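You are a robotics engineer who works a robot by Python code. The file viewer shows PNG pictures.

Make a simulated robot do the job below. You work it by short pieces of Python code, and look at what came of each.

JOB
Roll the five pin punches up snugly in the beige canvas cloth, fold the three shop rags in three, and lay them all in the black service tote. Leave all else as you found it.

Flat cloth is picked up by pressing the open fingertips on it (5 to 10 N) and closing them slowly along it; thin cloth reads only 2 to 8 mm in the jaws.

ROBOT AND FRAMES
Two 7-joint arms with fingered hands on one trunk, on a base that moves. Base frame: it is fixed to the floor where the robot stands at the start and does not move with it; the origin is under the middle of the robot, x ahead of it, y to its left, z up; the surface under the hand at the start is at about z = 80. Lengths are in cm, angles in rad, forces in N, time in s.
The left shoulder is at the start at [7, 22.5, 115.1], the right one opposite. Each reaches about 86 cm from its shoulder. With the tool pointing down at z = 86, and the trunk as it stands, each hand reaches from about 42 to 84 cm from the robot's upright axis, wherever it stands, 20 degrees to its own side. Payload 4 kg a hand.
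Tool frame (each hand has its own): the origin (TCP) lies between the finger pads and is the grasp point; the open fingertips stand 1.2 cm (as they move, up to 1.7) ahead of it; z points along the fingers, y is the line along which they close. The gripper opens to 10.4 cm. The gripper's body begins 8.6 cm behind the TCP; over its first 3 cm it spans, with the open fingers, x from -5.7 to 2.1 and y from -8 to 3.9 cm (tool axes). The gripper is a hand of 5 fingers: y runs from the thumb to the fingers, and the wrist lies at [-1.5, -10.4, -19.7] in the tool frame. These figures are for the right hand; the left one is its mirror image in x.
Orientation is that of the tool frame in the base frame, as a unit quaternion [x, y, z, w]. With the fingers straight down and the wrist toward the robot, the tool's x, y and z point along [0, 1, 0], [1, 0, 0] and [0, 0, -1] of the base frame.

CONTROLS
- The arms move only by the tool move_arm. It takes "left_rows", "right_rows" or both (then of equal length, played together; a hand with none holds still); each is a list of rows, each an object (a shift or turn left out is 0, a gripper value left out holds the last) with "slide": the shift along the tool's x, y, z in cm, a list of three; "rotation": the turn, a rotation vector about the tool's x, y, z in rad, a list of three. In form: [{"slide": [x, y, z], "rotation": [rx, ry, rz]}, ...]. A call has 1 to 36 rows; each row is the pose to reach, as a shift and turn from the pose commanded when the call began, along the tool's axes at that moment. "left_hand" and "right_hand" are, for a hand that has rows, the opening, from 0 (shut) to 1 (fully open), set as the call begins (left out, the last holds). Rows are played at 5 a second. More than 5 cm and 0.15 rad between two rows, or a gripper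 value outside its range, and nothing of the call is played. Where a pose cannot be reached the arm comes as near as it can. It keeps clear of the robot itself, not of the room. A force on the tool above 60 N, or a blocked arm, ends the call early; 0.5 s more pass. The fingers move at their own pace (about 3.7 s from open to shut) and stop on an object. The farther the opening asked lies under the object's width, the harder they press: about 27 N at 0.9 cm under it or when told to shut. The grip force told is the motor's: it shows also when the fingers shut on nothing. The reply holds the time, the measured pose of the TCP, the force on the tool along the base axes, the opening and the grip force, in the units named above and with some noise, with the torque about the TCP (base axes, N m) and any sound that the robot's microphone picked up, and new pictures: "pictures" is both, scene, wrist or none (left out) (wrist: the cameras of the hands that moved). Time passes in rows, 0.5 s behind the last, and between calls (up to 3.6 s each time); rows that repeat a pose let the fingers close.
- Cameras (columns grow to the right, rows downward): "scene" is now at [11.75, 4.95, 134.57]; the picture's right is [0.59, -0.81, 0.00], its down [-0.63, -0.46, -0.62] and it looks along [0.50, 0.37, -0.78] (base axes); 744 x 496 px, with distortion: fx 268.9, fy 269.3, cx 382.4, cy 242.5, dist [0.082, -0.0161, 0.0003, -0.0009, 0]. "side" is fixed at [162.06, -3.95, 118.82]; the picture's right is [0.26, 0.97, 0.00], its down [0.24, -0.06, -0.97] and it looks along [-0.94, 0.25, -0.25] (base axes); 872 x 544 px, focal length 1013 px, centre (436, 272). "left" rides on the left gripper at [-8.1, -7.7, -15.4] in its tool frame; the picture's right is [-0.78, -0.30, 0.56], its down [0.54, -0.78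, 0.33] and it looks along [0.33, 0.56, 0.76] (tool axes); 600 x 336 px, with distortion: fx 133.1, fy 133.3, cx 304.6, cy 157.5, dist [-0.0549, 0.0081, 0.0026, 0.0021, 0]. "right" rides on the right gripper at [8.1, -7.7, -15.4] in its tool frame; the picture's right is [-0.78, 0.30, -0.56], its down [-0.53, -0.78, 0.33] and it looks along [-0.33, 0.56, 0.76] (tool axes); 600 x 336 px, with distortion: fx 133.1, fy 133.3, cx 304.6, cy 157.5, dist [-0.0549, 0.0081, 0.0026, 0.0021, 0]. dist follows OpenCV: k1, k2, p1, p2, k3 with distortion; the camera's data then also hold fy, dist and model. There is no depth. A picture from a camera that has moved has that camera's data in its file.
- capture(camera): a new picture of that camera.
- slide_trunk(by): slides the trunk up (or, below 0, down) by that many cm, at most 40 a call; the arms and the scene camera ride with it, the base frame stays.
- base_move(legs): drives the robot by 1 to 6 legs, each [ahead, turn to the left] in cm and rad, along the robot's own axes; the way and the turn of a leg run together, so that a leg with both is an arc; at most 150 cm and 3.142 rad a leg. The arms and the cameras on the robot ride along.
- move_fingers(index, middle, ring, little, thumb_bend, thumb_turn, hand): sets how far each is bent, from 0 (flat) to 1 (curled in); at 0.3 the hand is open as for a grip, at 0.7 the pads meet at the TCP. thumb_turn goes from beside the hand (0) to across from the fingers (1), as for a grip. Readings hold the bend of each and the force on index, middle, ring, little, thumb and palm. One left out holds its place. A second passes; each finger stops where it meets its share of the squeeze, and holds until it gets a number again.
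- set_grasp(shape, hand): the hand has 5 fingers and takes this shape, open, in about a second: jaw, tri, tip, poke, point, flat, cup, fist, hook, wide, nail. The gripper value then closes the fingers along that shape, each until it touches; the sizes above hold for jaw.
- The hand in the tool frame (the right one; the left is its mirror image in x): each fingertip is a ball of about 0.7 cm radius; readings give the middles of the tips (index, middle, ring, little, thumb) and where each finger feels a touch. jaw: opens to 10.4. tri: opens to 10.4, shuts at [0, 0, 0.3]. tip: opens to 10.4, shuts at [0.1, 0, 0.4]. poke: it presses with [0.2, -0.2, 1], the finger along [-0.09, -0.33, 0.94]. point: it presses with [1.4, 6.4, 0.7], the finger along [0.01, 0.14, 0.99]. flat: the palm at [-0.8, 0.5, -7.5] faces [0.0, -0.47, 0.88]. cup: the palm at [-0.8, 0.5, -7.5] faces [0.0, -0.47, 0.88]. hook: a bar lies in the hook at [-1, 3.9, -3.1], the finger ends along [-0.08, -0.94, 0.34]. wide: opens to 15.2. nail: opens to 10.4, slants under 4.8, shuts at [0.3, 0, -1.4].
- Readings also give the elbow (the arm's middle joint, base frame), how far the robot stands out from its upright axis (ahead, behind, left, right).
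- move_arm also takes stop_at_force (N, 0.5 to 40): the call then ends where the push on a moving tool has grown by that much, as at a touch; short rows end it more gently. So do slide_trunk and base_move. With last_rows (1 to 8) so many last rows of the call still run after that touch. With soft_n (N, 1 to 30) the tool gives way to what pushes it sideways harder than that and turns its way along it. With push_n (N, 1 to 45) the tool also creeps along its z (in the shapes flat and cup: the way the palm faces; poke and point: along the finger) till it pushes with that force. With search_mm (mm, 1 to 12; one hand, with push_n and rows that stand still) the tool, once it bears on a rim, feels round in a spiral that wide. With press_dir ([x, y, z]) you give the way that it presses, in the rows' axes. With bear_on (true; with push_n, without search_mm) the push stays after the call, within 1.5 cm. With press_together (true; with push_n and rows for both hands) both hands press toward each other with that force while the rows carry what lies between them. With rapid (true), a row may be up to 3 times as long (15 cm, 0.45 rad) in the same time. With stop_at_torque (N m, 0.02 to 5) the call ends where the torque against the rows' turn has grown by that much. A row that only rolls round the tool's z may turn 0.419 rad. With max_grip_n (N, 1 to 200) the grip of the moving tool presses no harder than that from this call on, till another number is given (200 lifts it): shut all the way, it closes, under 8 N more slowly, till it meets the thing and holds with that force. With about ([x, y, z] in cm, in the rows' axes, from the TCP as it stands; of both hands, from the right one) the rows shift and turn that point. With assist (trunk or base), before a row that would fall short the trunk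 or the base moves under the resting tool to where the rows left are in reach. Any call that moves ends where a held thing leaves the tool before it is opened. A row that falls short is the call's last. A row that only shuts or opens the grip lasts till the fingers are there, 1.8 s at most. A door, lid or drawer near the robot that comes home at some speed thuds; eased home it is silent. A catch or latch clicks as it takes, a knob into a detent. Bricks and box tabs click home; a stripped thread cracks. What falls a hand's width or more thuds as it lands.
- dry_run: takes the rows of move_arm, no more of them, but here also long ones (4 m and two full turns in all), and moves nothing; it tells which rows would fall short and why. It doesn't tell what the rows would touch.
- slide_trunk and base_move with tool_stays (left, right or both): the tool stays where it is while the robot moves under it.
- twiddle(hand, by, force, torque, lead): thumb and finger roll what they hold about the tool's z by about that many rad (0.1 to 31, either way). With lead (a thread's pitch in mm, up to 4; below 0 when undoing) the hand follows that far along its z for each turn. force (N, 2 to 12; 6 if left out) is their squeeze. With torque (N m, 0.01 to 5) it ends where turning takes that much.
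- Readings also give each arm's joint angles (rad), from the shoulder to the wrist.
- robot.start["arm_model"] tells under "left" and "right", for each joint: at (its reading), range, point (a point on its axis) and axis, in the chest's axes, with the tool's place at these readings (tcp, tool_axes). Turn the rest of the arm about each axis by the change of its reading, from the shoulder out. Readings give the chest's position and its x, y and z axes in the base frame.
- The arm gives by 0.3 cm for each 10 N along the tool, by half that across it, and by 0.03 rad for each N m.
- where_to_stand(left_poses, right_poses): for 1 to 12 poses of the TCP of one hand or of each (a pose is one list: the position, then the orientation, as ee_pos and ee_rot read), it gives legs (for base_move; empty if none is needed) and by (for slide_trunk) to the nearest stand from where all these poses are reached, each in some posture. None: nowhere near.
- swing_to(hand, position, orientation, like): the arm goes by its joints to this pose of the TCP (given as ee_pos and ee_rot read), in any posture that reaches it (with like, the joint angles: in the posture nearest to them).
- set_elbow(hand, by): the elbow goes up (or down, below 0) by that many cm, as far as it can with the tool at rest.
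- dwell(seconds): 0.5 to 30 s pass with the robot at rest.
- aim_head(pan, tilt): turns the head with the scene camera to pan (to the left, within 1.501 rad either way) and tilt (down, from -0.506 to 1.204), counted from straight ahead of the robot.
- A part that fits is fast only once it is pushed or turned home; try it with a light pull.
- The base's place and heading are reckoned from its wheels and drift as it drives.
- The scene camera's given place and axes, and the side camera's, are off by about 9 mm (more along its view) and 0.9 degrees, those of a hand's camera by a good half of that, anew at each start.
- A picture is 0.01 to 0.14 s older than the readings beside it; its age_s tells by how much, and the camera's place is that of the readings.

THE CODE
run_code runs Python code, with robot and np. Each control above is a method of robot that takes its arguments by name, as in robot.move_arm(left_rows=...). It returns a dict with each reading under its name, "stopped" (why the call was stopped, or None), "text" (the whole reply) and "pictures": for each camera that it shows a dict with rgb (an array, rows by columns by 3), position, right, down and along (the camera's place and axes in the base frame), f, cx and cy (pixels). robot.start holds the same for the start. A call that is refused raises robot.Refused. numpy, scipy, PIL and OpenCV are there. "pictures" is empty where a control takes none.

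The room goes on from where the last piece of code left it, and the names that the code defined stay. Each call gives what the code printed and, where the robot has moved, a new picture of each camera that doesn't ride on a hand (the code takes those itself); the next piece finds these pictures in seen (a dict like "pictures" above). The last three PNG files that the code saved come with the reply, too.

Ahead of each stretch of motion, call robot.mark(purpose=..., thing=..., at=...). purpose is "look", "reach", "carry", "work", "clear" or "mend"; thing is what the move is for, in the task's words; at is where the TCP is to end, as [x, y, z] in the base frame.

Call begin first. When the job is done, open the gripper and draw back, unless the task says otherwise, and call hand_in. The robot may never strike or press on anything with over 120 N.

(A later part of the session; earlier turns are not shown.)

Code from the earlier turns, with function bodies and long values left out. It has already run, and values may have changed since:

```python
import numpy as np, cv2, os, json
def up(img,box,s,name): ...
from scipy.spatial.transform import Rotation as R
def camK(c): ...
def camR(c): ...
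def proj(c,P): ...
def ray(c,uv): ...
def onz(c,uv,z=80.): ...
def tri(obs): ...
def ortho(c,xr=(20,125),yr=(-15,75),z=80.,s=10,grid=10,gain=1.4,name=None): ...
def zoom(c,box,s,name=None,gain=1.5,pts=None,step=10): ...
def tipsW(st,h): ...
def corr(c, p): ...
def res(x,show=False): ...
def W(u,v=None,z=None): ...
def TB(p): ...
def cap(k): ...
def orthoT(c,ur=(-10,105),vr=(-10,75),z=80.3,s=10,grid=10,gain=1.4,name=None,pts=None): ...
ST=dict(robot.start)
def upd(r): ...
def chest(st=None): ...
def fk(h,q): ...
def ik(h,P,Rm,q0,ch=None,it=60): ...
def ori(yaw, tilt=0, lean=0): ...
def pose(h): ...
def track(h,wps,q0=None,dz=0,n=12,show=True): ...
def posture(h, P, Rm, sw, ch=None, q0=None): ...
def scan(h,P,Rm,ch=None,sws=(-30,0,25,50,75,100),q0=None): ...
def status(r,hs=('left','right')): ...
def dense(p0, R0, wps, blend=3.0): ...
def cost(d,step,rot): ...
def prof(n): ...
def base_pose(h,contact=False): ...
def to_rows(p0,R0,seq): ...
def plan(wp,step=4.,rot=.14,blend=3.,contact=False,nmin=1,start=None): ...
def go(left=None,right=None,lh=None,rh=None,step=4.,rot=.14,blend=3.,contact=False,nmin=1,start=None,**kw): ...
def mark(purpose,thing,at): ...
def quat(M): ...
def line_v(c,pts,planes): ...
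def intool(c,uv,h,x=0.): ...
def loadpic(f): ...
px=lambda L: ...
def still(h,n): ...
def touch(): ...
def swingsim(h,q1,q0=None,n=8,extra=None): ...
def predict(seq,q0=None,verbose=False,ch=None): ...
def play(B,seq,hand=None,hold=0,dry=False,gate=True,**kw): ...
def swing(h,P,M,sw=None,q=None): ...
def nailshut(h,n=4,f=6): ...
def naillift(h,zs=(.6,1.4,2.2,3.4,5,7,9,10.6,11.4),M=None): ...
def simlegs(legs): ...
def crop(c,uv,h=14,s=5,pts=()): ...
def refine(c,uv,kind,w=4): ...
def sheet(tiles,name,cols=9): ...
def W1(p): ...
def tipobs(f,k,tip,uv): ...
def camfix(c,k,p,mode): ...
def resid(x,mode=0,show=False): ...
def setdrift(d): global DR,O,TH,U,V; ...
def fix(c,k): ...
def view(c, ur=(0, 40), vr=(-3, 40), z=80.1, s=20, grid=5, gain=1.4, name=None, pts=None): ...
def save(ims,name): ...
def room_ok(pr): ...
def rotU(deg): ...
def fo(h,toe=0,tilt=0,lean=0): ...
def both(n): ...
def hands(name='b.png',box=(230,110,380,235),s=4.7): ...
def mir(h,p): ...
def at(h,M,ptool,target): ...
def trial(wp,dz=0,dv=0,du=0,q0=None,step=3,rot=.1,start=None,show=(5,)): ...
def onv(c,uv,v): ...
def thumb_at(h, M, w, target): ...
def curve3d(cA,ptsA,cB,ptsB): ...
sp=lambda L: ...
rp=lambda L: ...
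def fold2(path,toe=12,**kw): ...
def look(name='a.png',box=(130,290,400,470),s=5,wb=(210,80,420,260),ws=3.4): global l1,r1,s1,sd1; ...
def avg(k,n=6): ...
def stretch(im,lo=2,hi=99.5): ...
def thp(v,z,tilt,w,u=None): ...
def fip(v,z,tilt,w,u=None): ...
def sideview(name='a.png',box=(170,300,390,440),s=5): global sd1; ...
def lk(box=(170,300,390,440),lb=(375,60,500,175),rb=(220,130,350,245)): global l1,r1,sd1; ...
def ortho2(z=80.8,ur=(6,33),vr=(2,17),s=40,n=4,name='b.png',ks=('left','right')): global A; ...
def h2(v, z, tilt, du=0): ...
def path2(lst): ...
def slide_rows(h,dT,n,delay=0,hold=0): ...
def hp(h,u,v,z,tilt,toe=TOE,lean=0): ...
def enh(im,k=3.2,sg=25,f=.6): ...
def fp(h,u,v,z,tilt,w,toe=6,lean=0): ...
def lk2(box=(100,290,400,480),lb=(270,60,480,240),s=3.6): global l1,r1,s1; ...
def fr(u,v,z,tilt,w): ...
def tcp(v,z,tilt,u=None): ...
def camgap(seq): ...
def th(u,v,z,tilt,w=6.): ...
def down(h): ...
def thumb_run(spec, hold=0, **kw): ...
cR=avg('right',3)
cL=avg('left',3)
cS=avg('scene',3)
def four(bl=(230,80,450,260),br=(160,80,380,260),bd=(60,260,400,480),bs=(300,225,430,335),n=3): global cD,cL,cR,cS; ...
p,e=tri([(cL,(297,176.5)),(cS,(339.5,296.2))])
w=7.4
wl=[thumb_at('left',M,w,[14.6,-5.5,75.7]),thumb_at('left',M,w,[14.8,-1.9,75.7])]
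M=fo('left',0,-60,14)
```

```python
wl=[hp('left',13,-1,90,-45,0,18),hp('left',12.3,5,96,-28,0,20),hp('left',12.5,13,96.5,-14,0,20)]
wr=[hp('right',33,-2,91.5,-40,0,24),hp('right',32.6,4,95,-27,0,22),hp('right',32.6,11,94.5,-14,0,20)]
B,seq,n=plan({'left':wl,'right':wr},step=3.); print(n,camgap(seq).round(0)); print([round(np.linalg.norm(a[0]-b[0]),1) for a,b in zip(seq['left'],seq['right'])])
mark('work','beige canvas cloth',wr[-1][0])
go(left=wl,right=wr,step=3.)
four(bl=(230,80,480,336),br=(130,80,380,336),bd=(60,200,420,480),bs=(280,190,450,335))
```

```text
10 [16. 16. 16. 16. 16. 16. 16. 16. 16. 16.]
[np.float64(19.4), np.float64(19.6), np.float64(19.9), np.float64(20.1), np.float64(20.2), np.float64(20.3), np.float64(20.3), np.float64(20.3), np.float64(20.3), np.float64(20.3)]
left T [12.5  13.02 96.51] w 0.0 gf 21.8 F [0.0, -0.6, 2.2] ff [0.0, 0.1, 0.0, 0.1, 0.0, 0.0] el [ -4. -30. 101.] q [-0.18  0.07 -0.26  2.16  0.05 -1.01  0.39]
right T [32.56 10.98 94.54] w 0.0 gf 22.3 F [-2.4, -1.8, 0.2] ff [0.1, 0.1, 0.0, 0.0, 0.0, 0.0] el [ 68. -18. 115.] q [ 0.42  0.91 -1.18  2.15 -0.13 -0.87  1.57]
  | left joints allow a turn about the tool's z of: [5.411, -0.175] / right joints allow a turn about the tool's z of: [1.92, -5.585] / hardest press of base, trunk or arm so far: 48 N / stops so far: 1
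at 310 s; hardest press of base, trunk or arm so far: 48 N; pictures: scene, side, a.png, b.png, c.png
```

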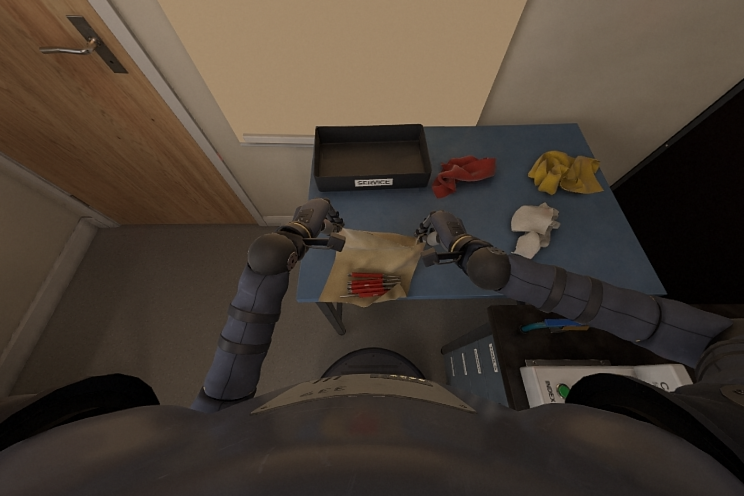

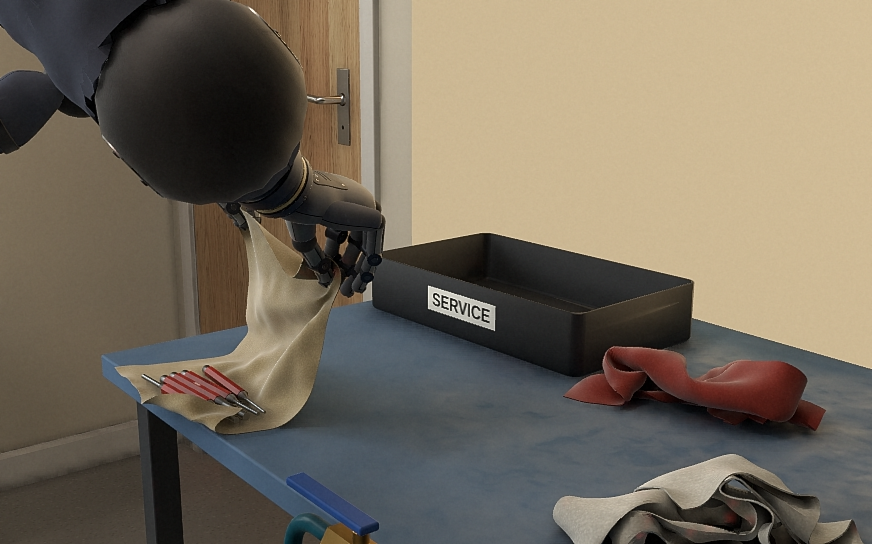

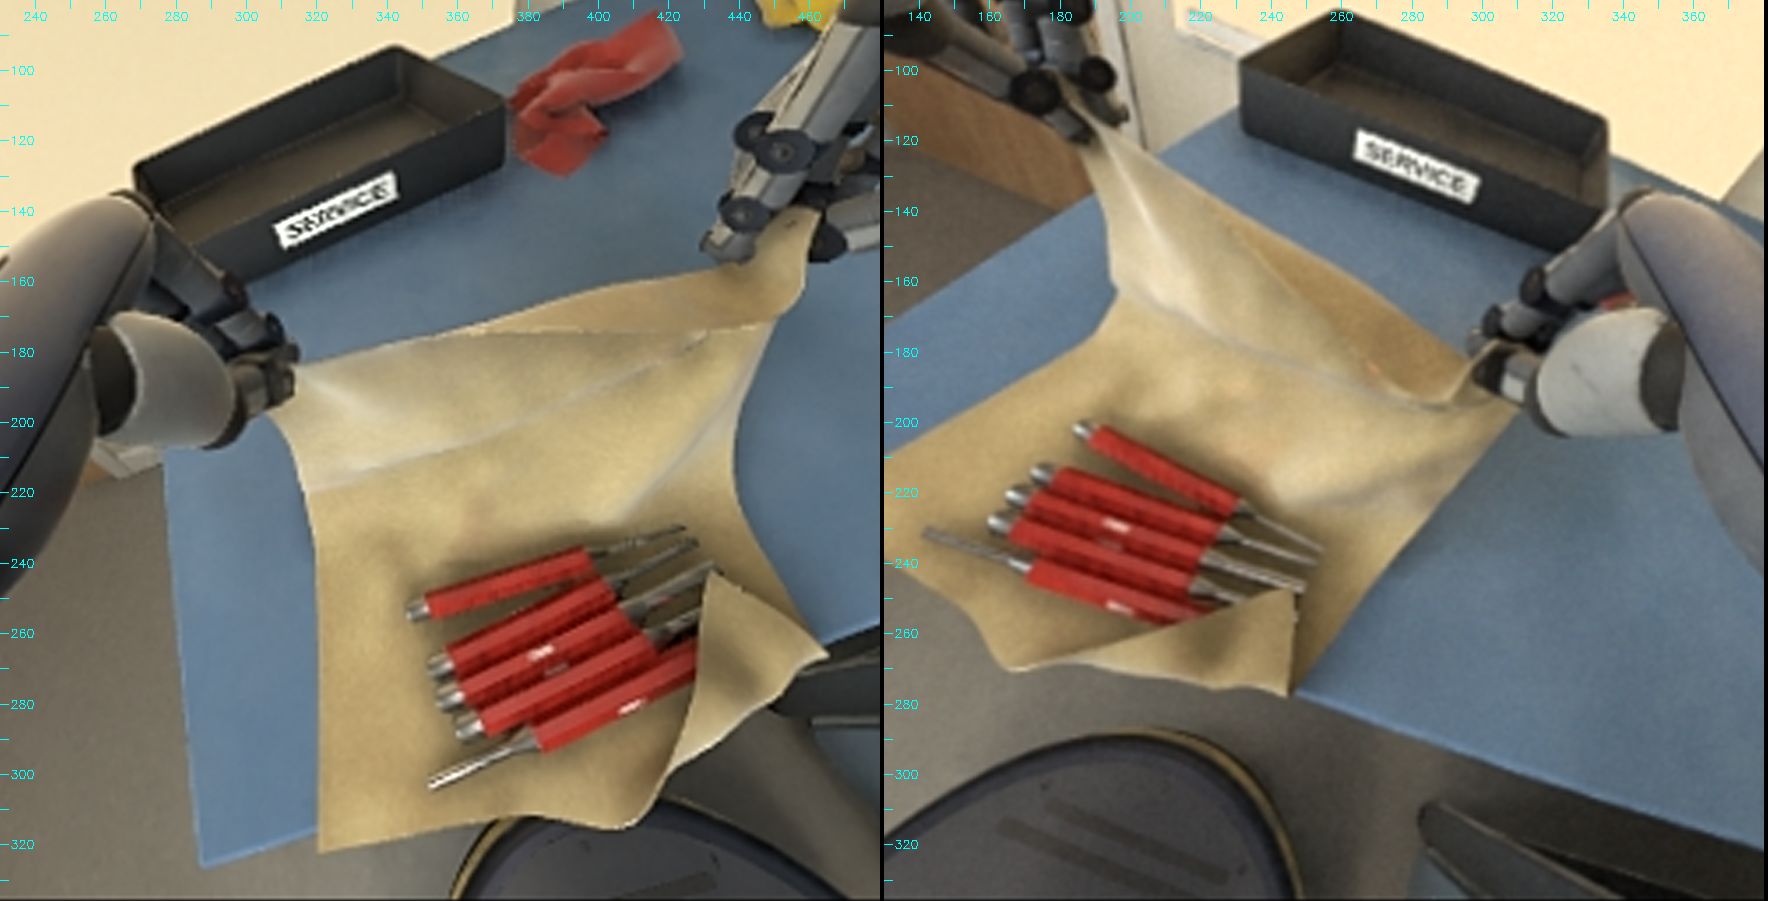

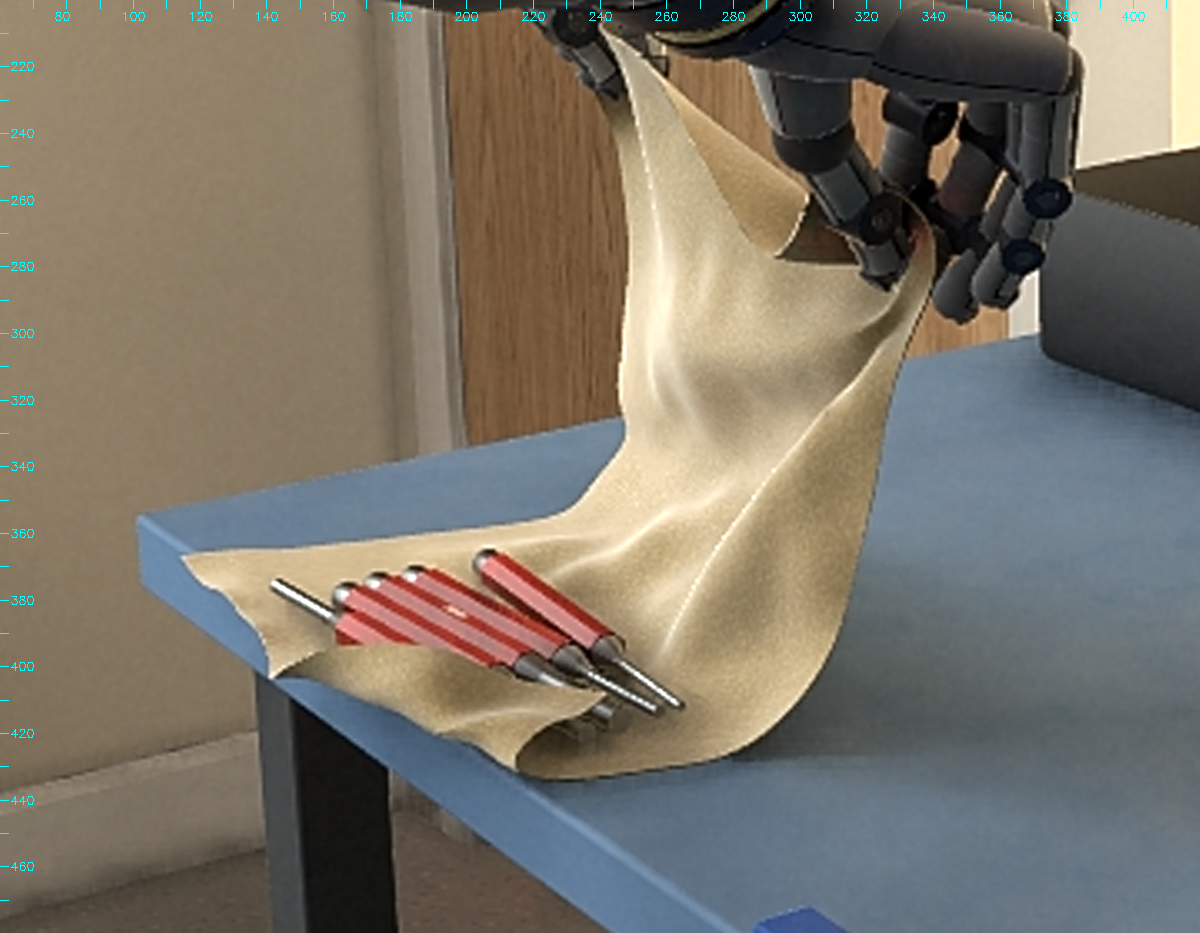

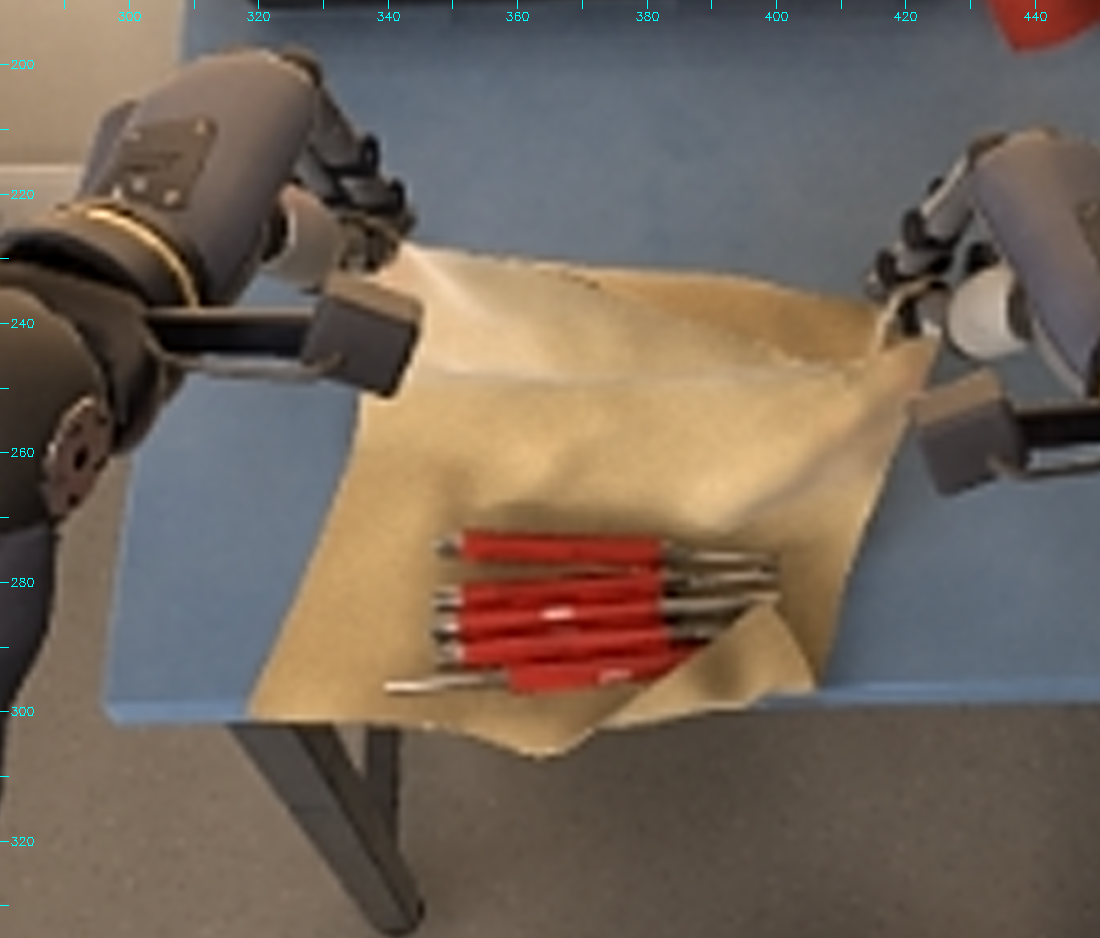

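```python
wl=[hp('left',12.4,19,90.5,-12,0,20),hp('left',12,23.5,83.2,-10,0,20),hp('left',10.4,27.0,82.0,-8,0,20),hp('left',9.6,29.0,81.9,-8,0,20)]
wr=[hp('right',32.6,16.5,89,-12,0,20),hp('right',32.2,20.5,83,-10,0,20),hp('right',30.8,25.2,82.0,-8,0,20),hp('right',30.0,28.2,81.9,-8,0,20)]
B,seq,n=plan({'left':wl,'right':wr},step=2.2,blend=2); print(n,camgap(seq).round(0)); print([round(float(np.linalg.norm(a[0]-b[0])),1) for a,b in zip(seq['left'],seq['right'])])
print([ (TB(a[0]).round(1).tolist(),TB(b[0]).round(1).tolist()) for a,b in zip(seq['left'],seq['right'])][::2])
go(left=wl,right=wr,step=2.2,blend=2,dry=True)
mark('work','beige canvas cloth',wr[-1][0])
go(left=wl,right=wr,step=2.2,blend=2)
four(bl=(230,100,500,336),br=(110,100,380,336),bd=(60,230,520,480),bs=(280,180,450,325))
```

```text
12 [16. 16. 16. 16. 16. 16. 16. 15. 15. 15. 16. 16.]
[20.3, 20.3, 20.4, 20.4, 20.4, 20.3, 20.3, 19.9, 19.9, 20.1, 20.3, 20.4]
[([12.5, 13.9, 95.6], [32.6, 11.9, 93.6]), ([12.4, 17.0, 92.6], [32.6, 14.9, 90.6]), ([12.3, 19.7, 89.3], [32.5, 17.6, 87.3]), ([12.1, 22.0, 85.7], [32.2, 20.0, 83.9]), ([11.4, 24.9, 82.7], [31.2, 23.8, 82.3]), ([9.9, 28.2, 81.9], [30.2, 27.4, 81.9])]
 pred left n 12 err 0.0 margin 0.40 q [ 0.3   0.12 -0.27  1.2   0.36 -0.63  0.24] elbow end [ -5. -14. 103.] min [ -5. -29. 101.] max [ -4. -14. 103.]
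 pred right n 12 err 0.0 margin 0.41 q [ 0.75  0.46 -1.35  1.18  0.22 -0.43  1.39] elbow end [ 56.  -6. 112.] min [ 56. -18. 111.] max [ 67.  -6. 114.]
 dry: None | every row is in reach
left T [ 9.57 28.96 81.93] w 0.0 gf 22.0 F [0.5, -1.0, 2.4] ff [0.0, 0.0, 0.1, 0.0, 0.1, 0.0] el [ -9. -12. 104.] q [ 0.35  0.24 -0.48  1.2   0.38 -0.58  0.46]
right T [30.02 28.2  81.94] w 0.0 gf 22.3 F [-0.4, -1.9, -1.0] ff [0.0, 0.0, 0.0, 0.0, 0.1, 0.0] el [ 56.  -6. 112.] q [ 0.74  0.46 -1.34  1.18  0.22 -0.43  1.38]
  | left joints allow a turn about the tool's z of: [0.349, -0.698] / right joints allow a turn about the tool's z of: [1.92, -1.222] / hardest press of base, trunk or arm so far: 48 N / stops so far: 1
at 314 s; hardest press of base, trunk or arm so far: 48 N; pictures: scene, side, a.png, b.png, c.png
```

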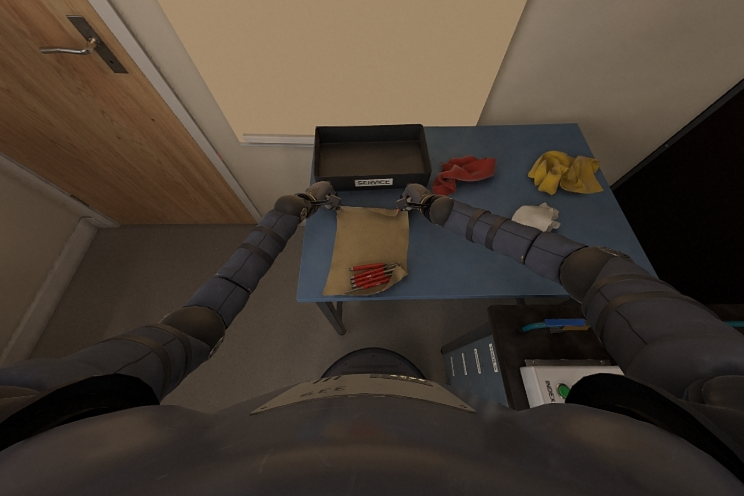

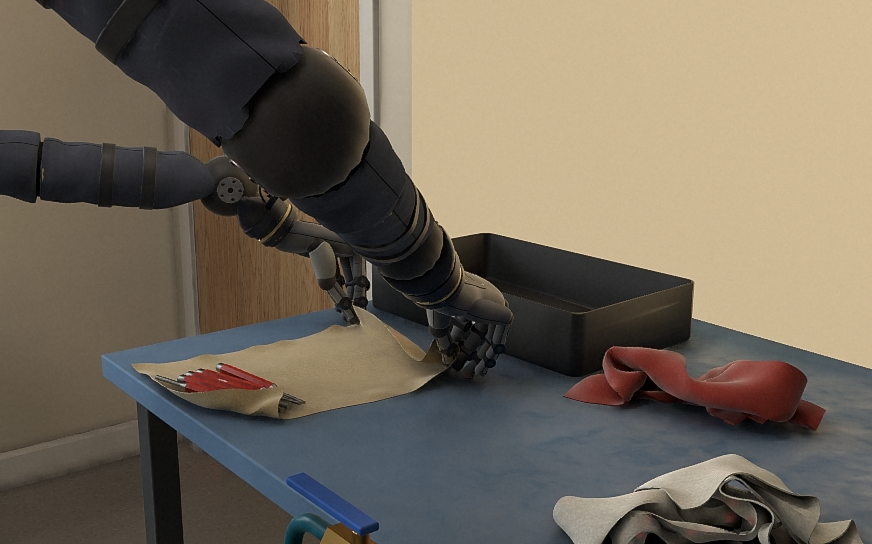

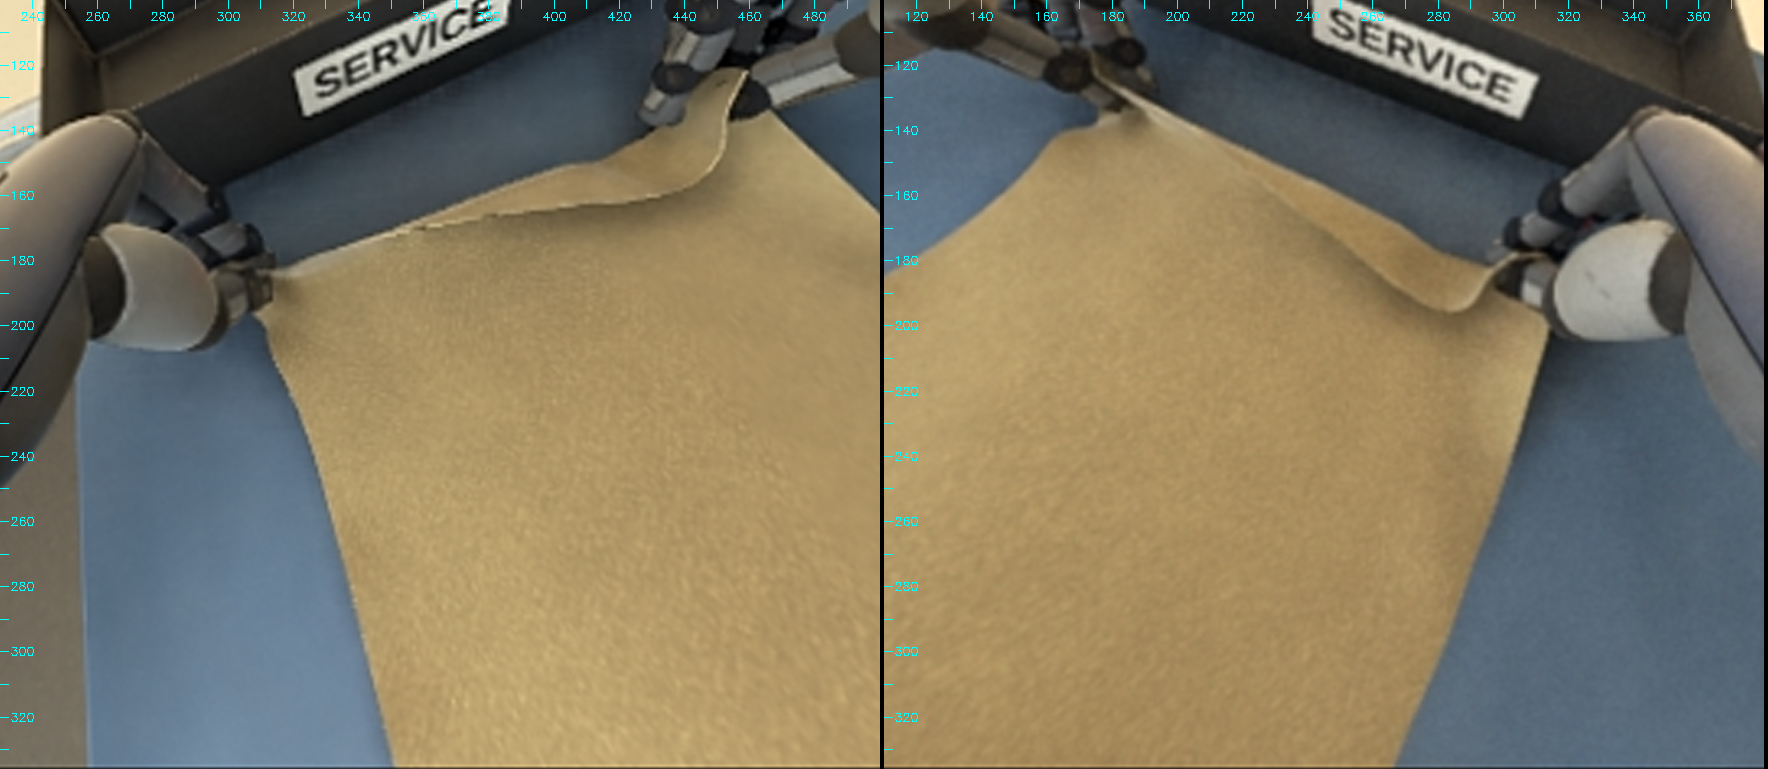

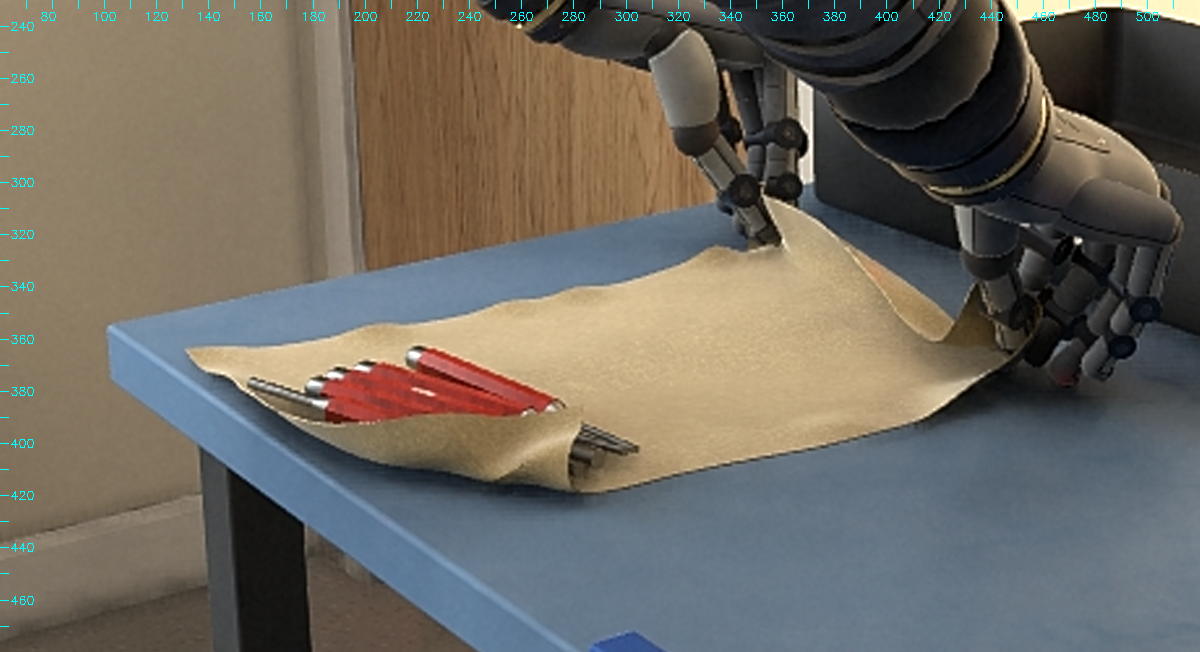

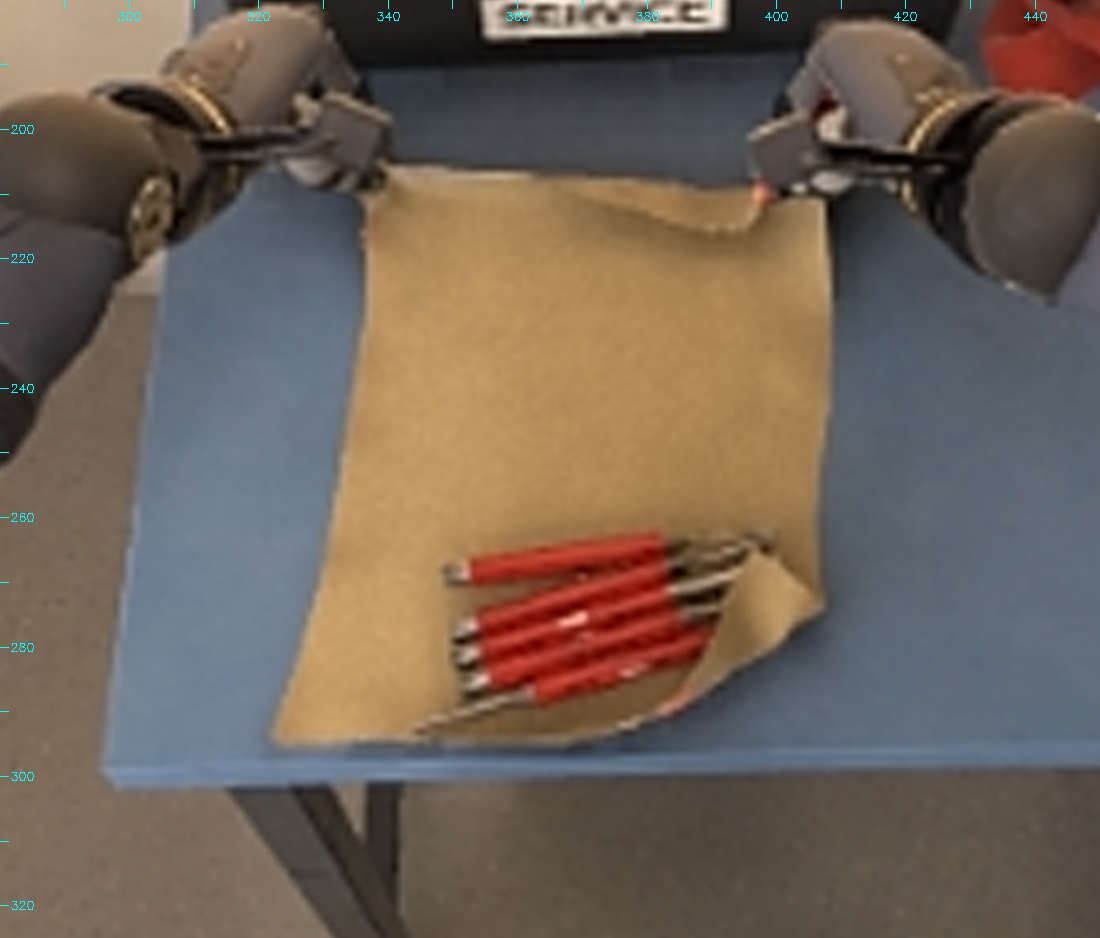

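```python
cS=avg('scene',8); cD=avg('side',4)
view(cS,(2,38),(-3,35),80.1,28,5,1.7,'a.png'); view(cS,(8,34),(-2,14),80.8,45,1,1.7,'b.png')
zoom(cD,(120,340,330,430),7,'c.png',gain=1.35)
print('NL',TB(tri([(cS,(322.3,295)),(cD,(132.3,364))])[0]).round(2))
print('tipR',TB(tri([(cS,(397.5,265.5)),(cD,(282.5,387))])[0]).round(2))
print('foldR',TB(tri([(cS,(407.5,273.8)),(cD,(279,418))])[0]).round(2))
```

```text
NL [ 6.97  0.84 80.64]
tipR [27.64  8.22 82.46]
foldR [30.49  6.26 80.64]
at 314 s; hardest press of base, trunk or arm so far: 48 N; pictures: a.png, b.png, c.png
```

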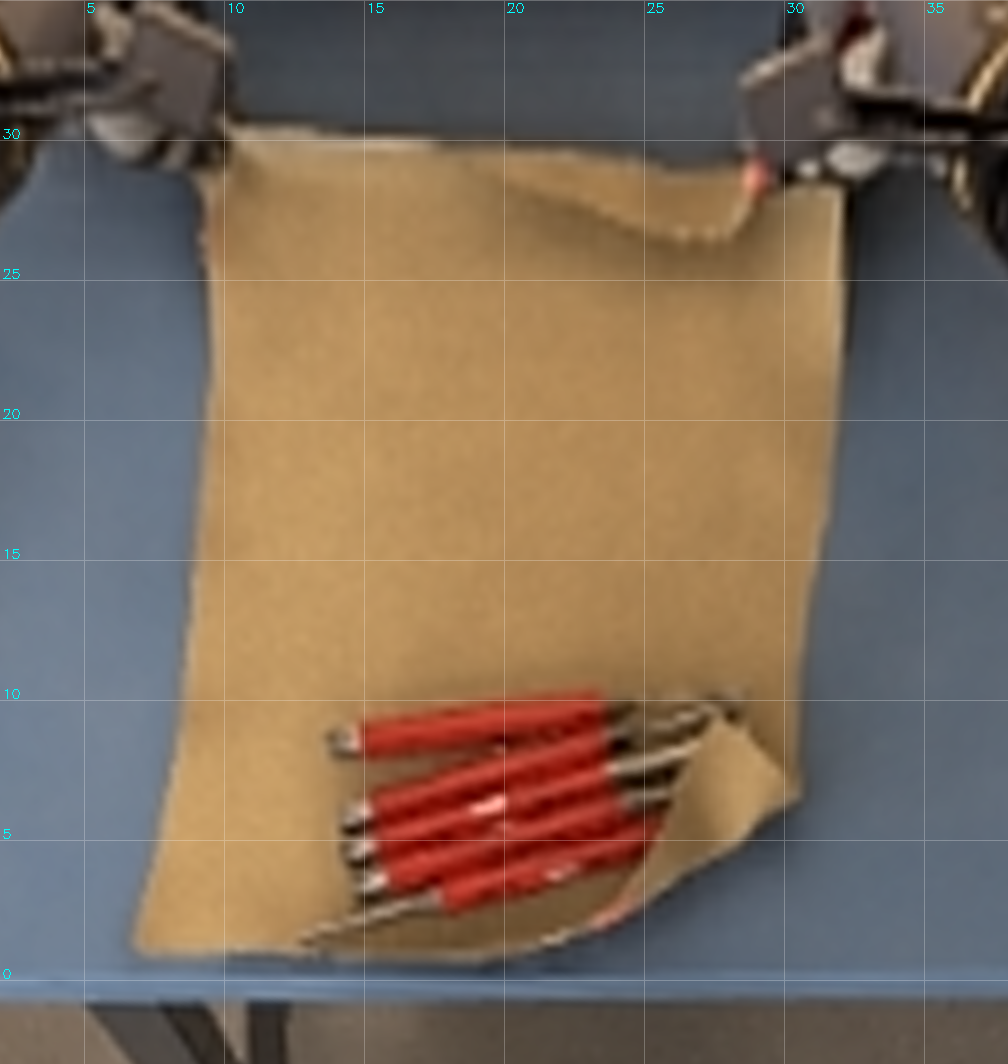

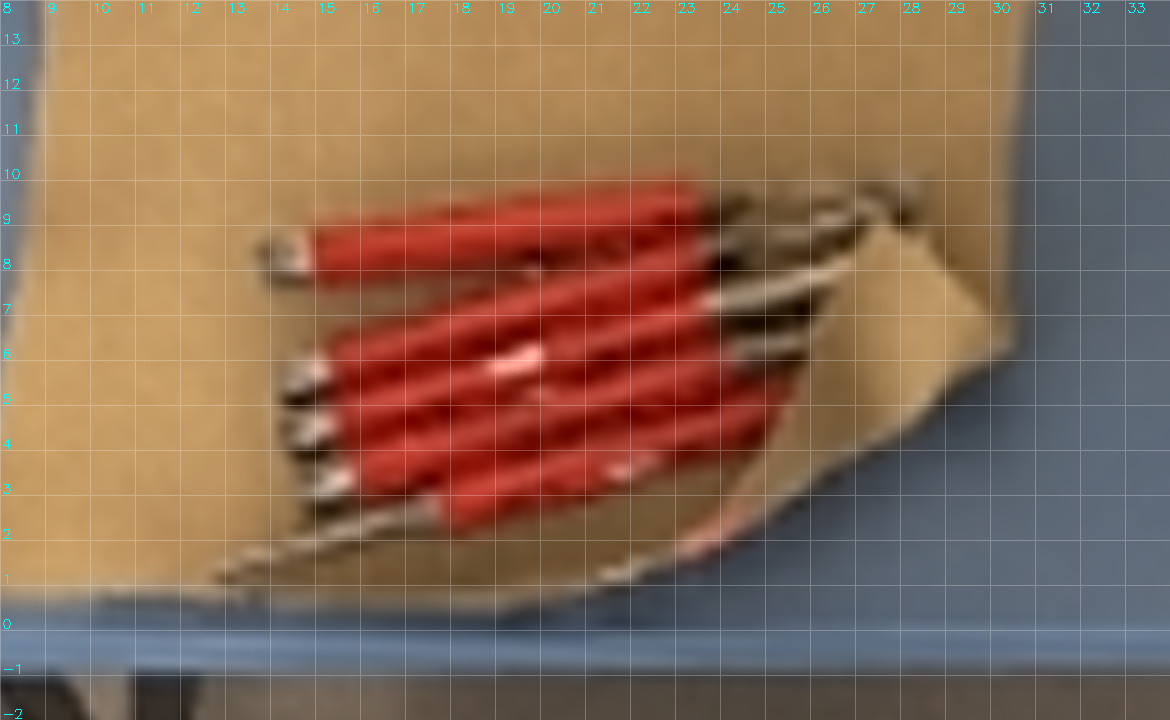

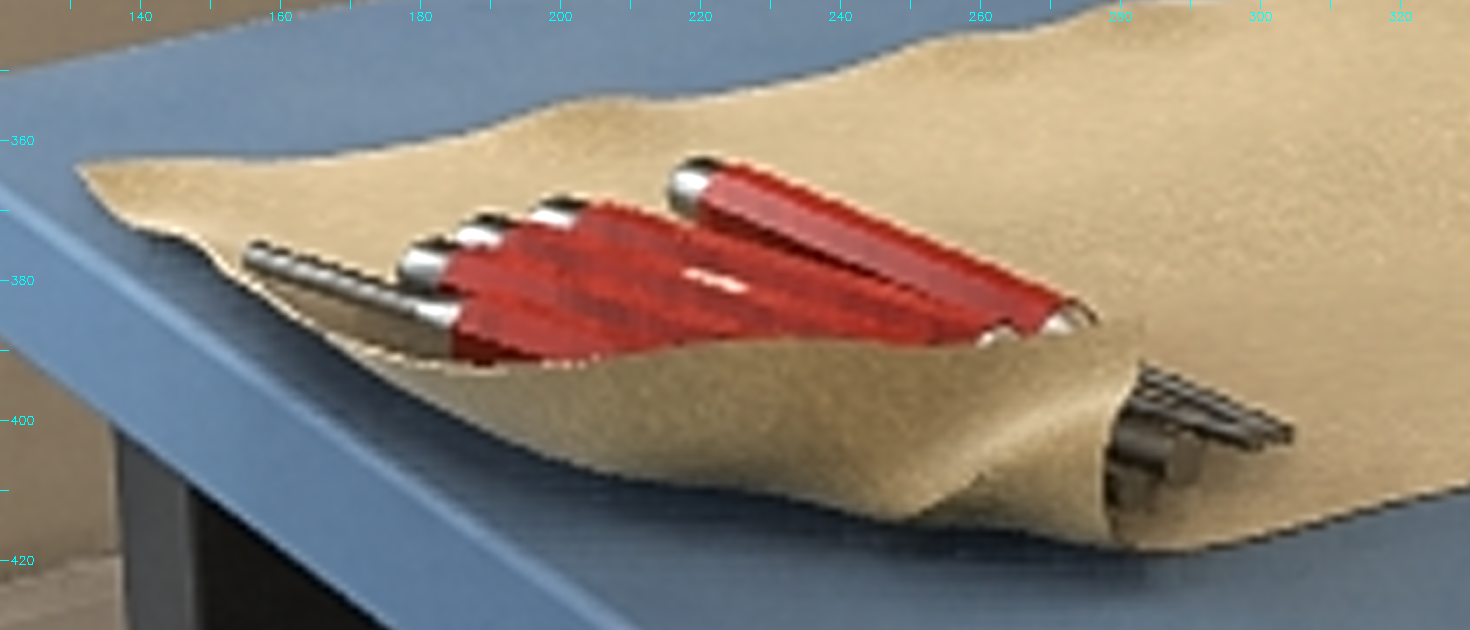

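```python
def mid_at(h,M,w,tg): return at(h,M,[-1.1,w/2+.75,.4],tg)   # middle fingertip
w=7.0
M1=fo('right',13,0,-5)@R.from_rotvec([np.radians(8),0,0]).as_matrix()
e=mid_at('right',M1,w,[20.15,1.72,81.0])
print([TB(e[0]+M1@np.array(p)).round(2) for p in([.6,w/2+.7,.3],[-1.1,w/2+.7,.4],[-2.8,w/2+.8,0],[-4.3,w/2+.6,-1.7],[0,-w/2-.75,.27])])
wr=[hp('right',30.1,28.2,82.6,-8,0,20),hp('right',30.3,27.6,87.8,-6,0,18),(W([24,9,89]),fo('right',8,2,4)),mid_at('right',M1,w,[20.2,1.7,84.5]),mid_at('right',M1,w,[20.15,1.72,82.3])]
B,seq,n=plan({'right':wr},blend=2.5); lc=pose('left')[0]+pose('left')[1]@[-8.1,-7.7,-15.4]
print(n,[round(float(np.linalg.norm(p+M@[8.1,-7.7,-15.4]-lc))) for p,M in seq['right']])
seq['right']=[B['right']]*2+seq['right']
play(B,seq,dry=True)
```

```text
[array([18.5 ,  1.3 , 80.96]), array([20.16,  1.67, 81.01]), array([21.74,  2.2 , 81.54]), array([23.05,  2.54, 83.37]), array([20.86, -6.74, 82.21])]
12 [16, 16, 16, 16, 16, 18, 20, 22, 25, 27, 29, 29]
 pred right n 14 err 0.0 margin 0.46 q [ 0.62  0.34 -1.7   1.91  0.06 -1.51  1.42] elbow end [ 52.  -9. 108.] min [ 52.  -9. 108.] max [ 60.  -6. 115.]
 dry: None | every row is in reach
at 314 s; hardest press of base, trunk or arm so far: 48 N; pictures: scene, side
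```

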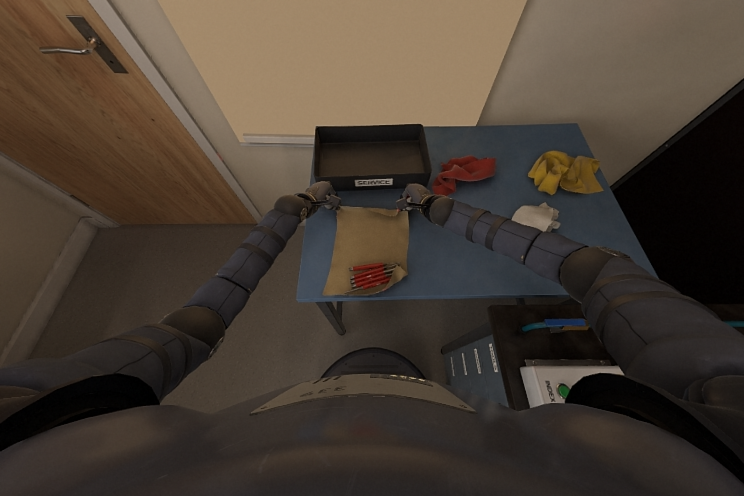

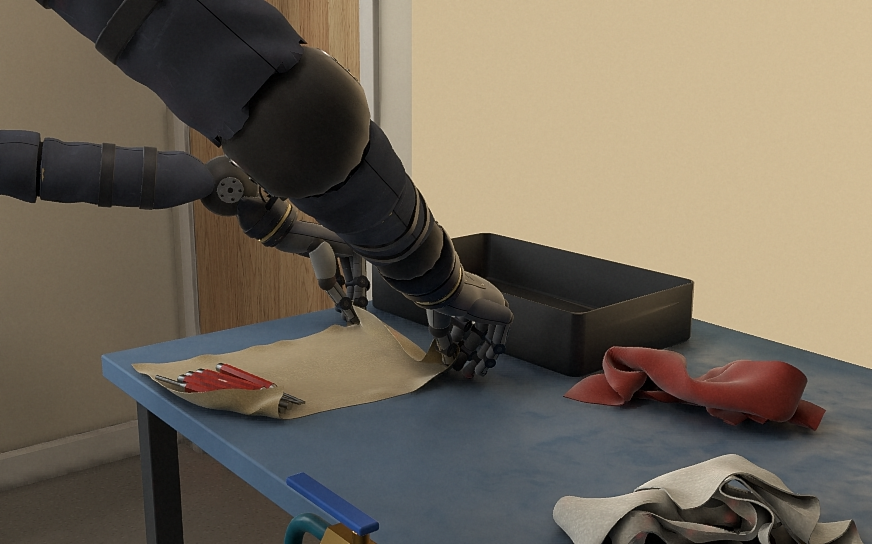

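```python
M1=fo('right',13,0,6)@R.from_rotvec([np.radians(8),0,0]).as_matrix()
e=mid_at('right',M1,w,[20.15,1.72,81.0])
print([TB(e[0]+M1@np.array(p)).round(2) for p in([.6,w/2+.7,.3],[-1.1,w/2+.7,.4],[-2.8,w/2+.8,0],[-4.3,w/2+.6,-1.7],[0,-w/2-.75,.27])])
wr=[hp('right',30.1,28.2,82.8,-8,0,20),hp('right',30.3,27.8,88.2,-6,0,18),(W([24,9,89.5]),fo('right',8,2,10)),mid_at('right',M1,w,[20.2,1.7,84.8]),mid_at('right',M1,w,[20.15,1.72,82.4])]
B,seq,n=plan({'right':wr},blend=2.5)
seq['right']=[B['right']]*2+seq['right']
mark('reach','pin punches',wr[-1][0])
play(B,seq,{'right':w/10.4})
print(TB(tipsW(ST,'right')).round(2))
four(bl=(230,100,500,336),br=(230,110,360,220),bd=(100,230,520,450),bs=(300,180,450,325))
```

```text
[array([18.52,  1.31, 81.28]), array([20.16,  1.67, 81.01]), array([21.81,  2.21, 81.21]), array([23.43,  2.63, 82.75]), array([21.11, -6.68, 82.42])]
right T [20.1  -2.53 83.44] w 6.9 gf 0.1 F [-1.5, -1.6, 0.6] ff [0.0, 0.1, 0.0, 0.1, 0.0, 0.0] el [ 56. -10. 109.] q [ 0.6   0.46 -1.66  1.97  0.07 -1.29  1.47]
  | right joints allow a turn about the tool's z of: [1.047, -1.396] / hardest press of base, trunk or arm so far: 48 N / stops so far: 1
[[18.53  1.35 82.53]
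 [20.16  1.71 82.38]
 [21.75  2.17 82.62]
 [23.38  2.8  83.66]
 [21.06 -6.78 83.67]]
at 318 s; hardest press of base, trunk or arm so far: 48 N; pictures: scene, side, a.png, b.png, c.png
```

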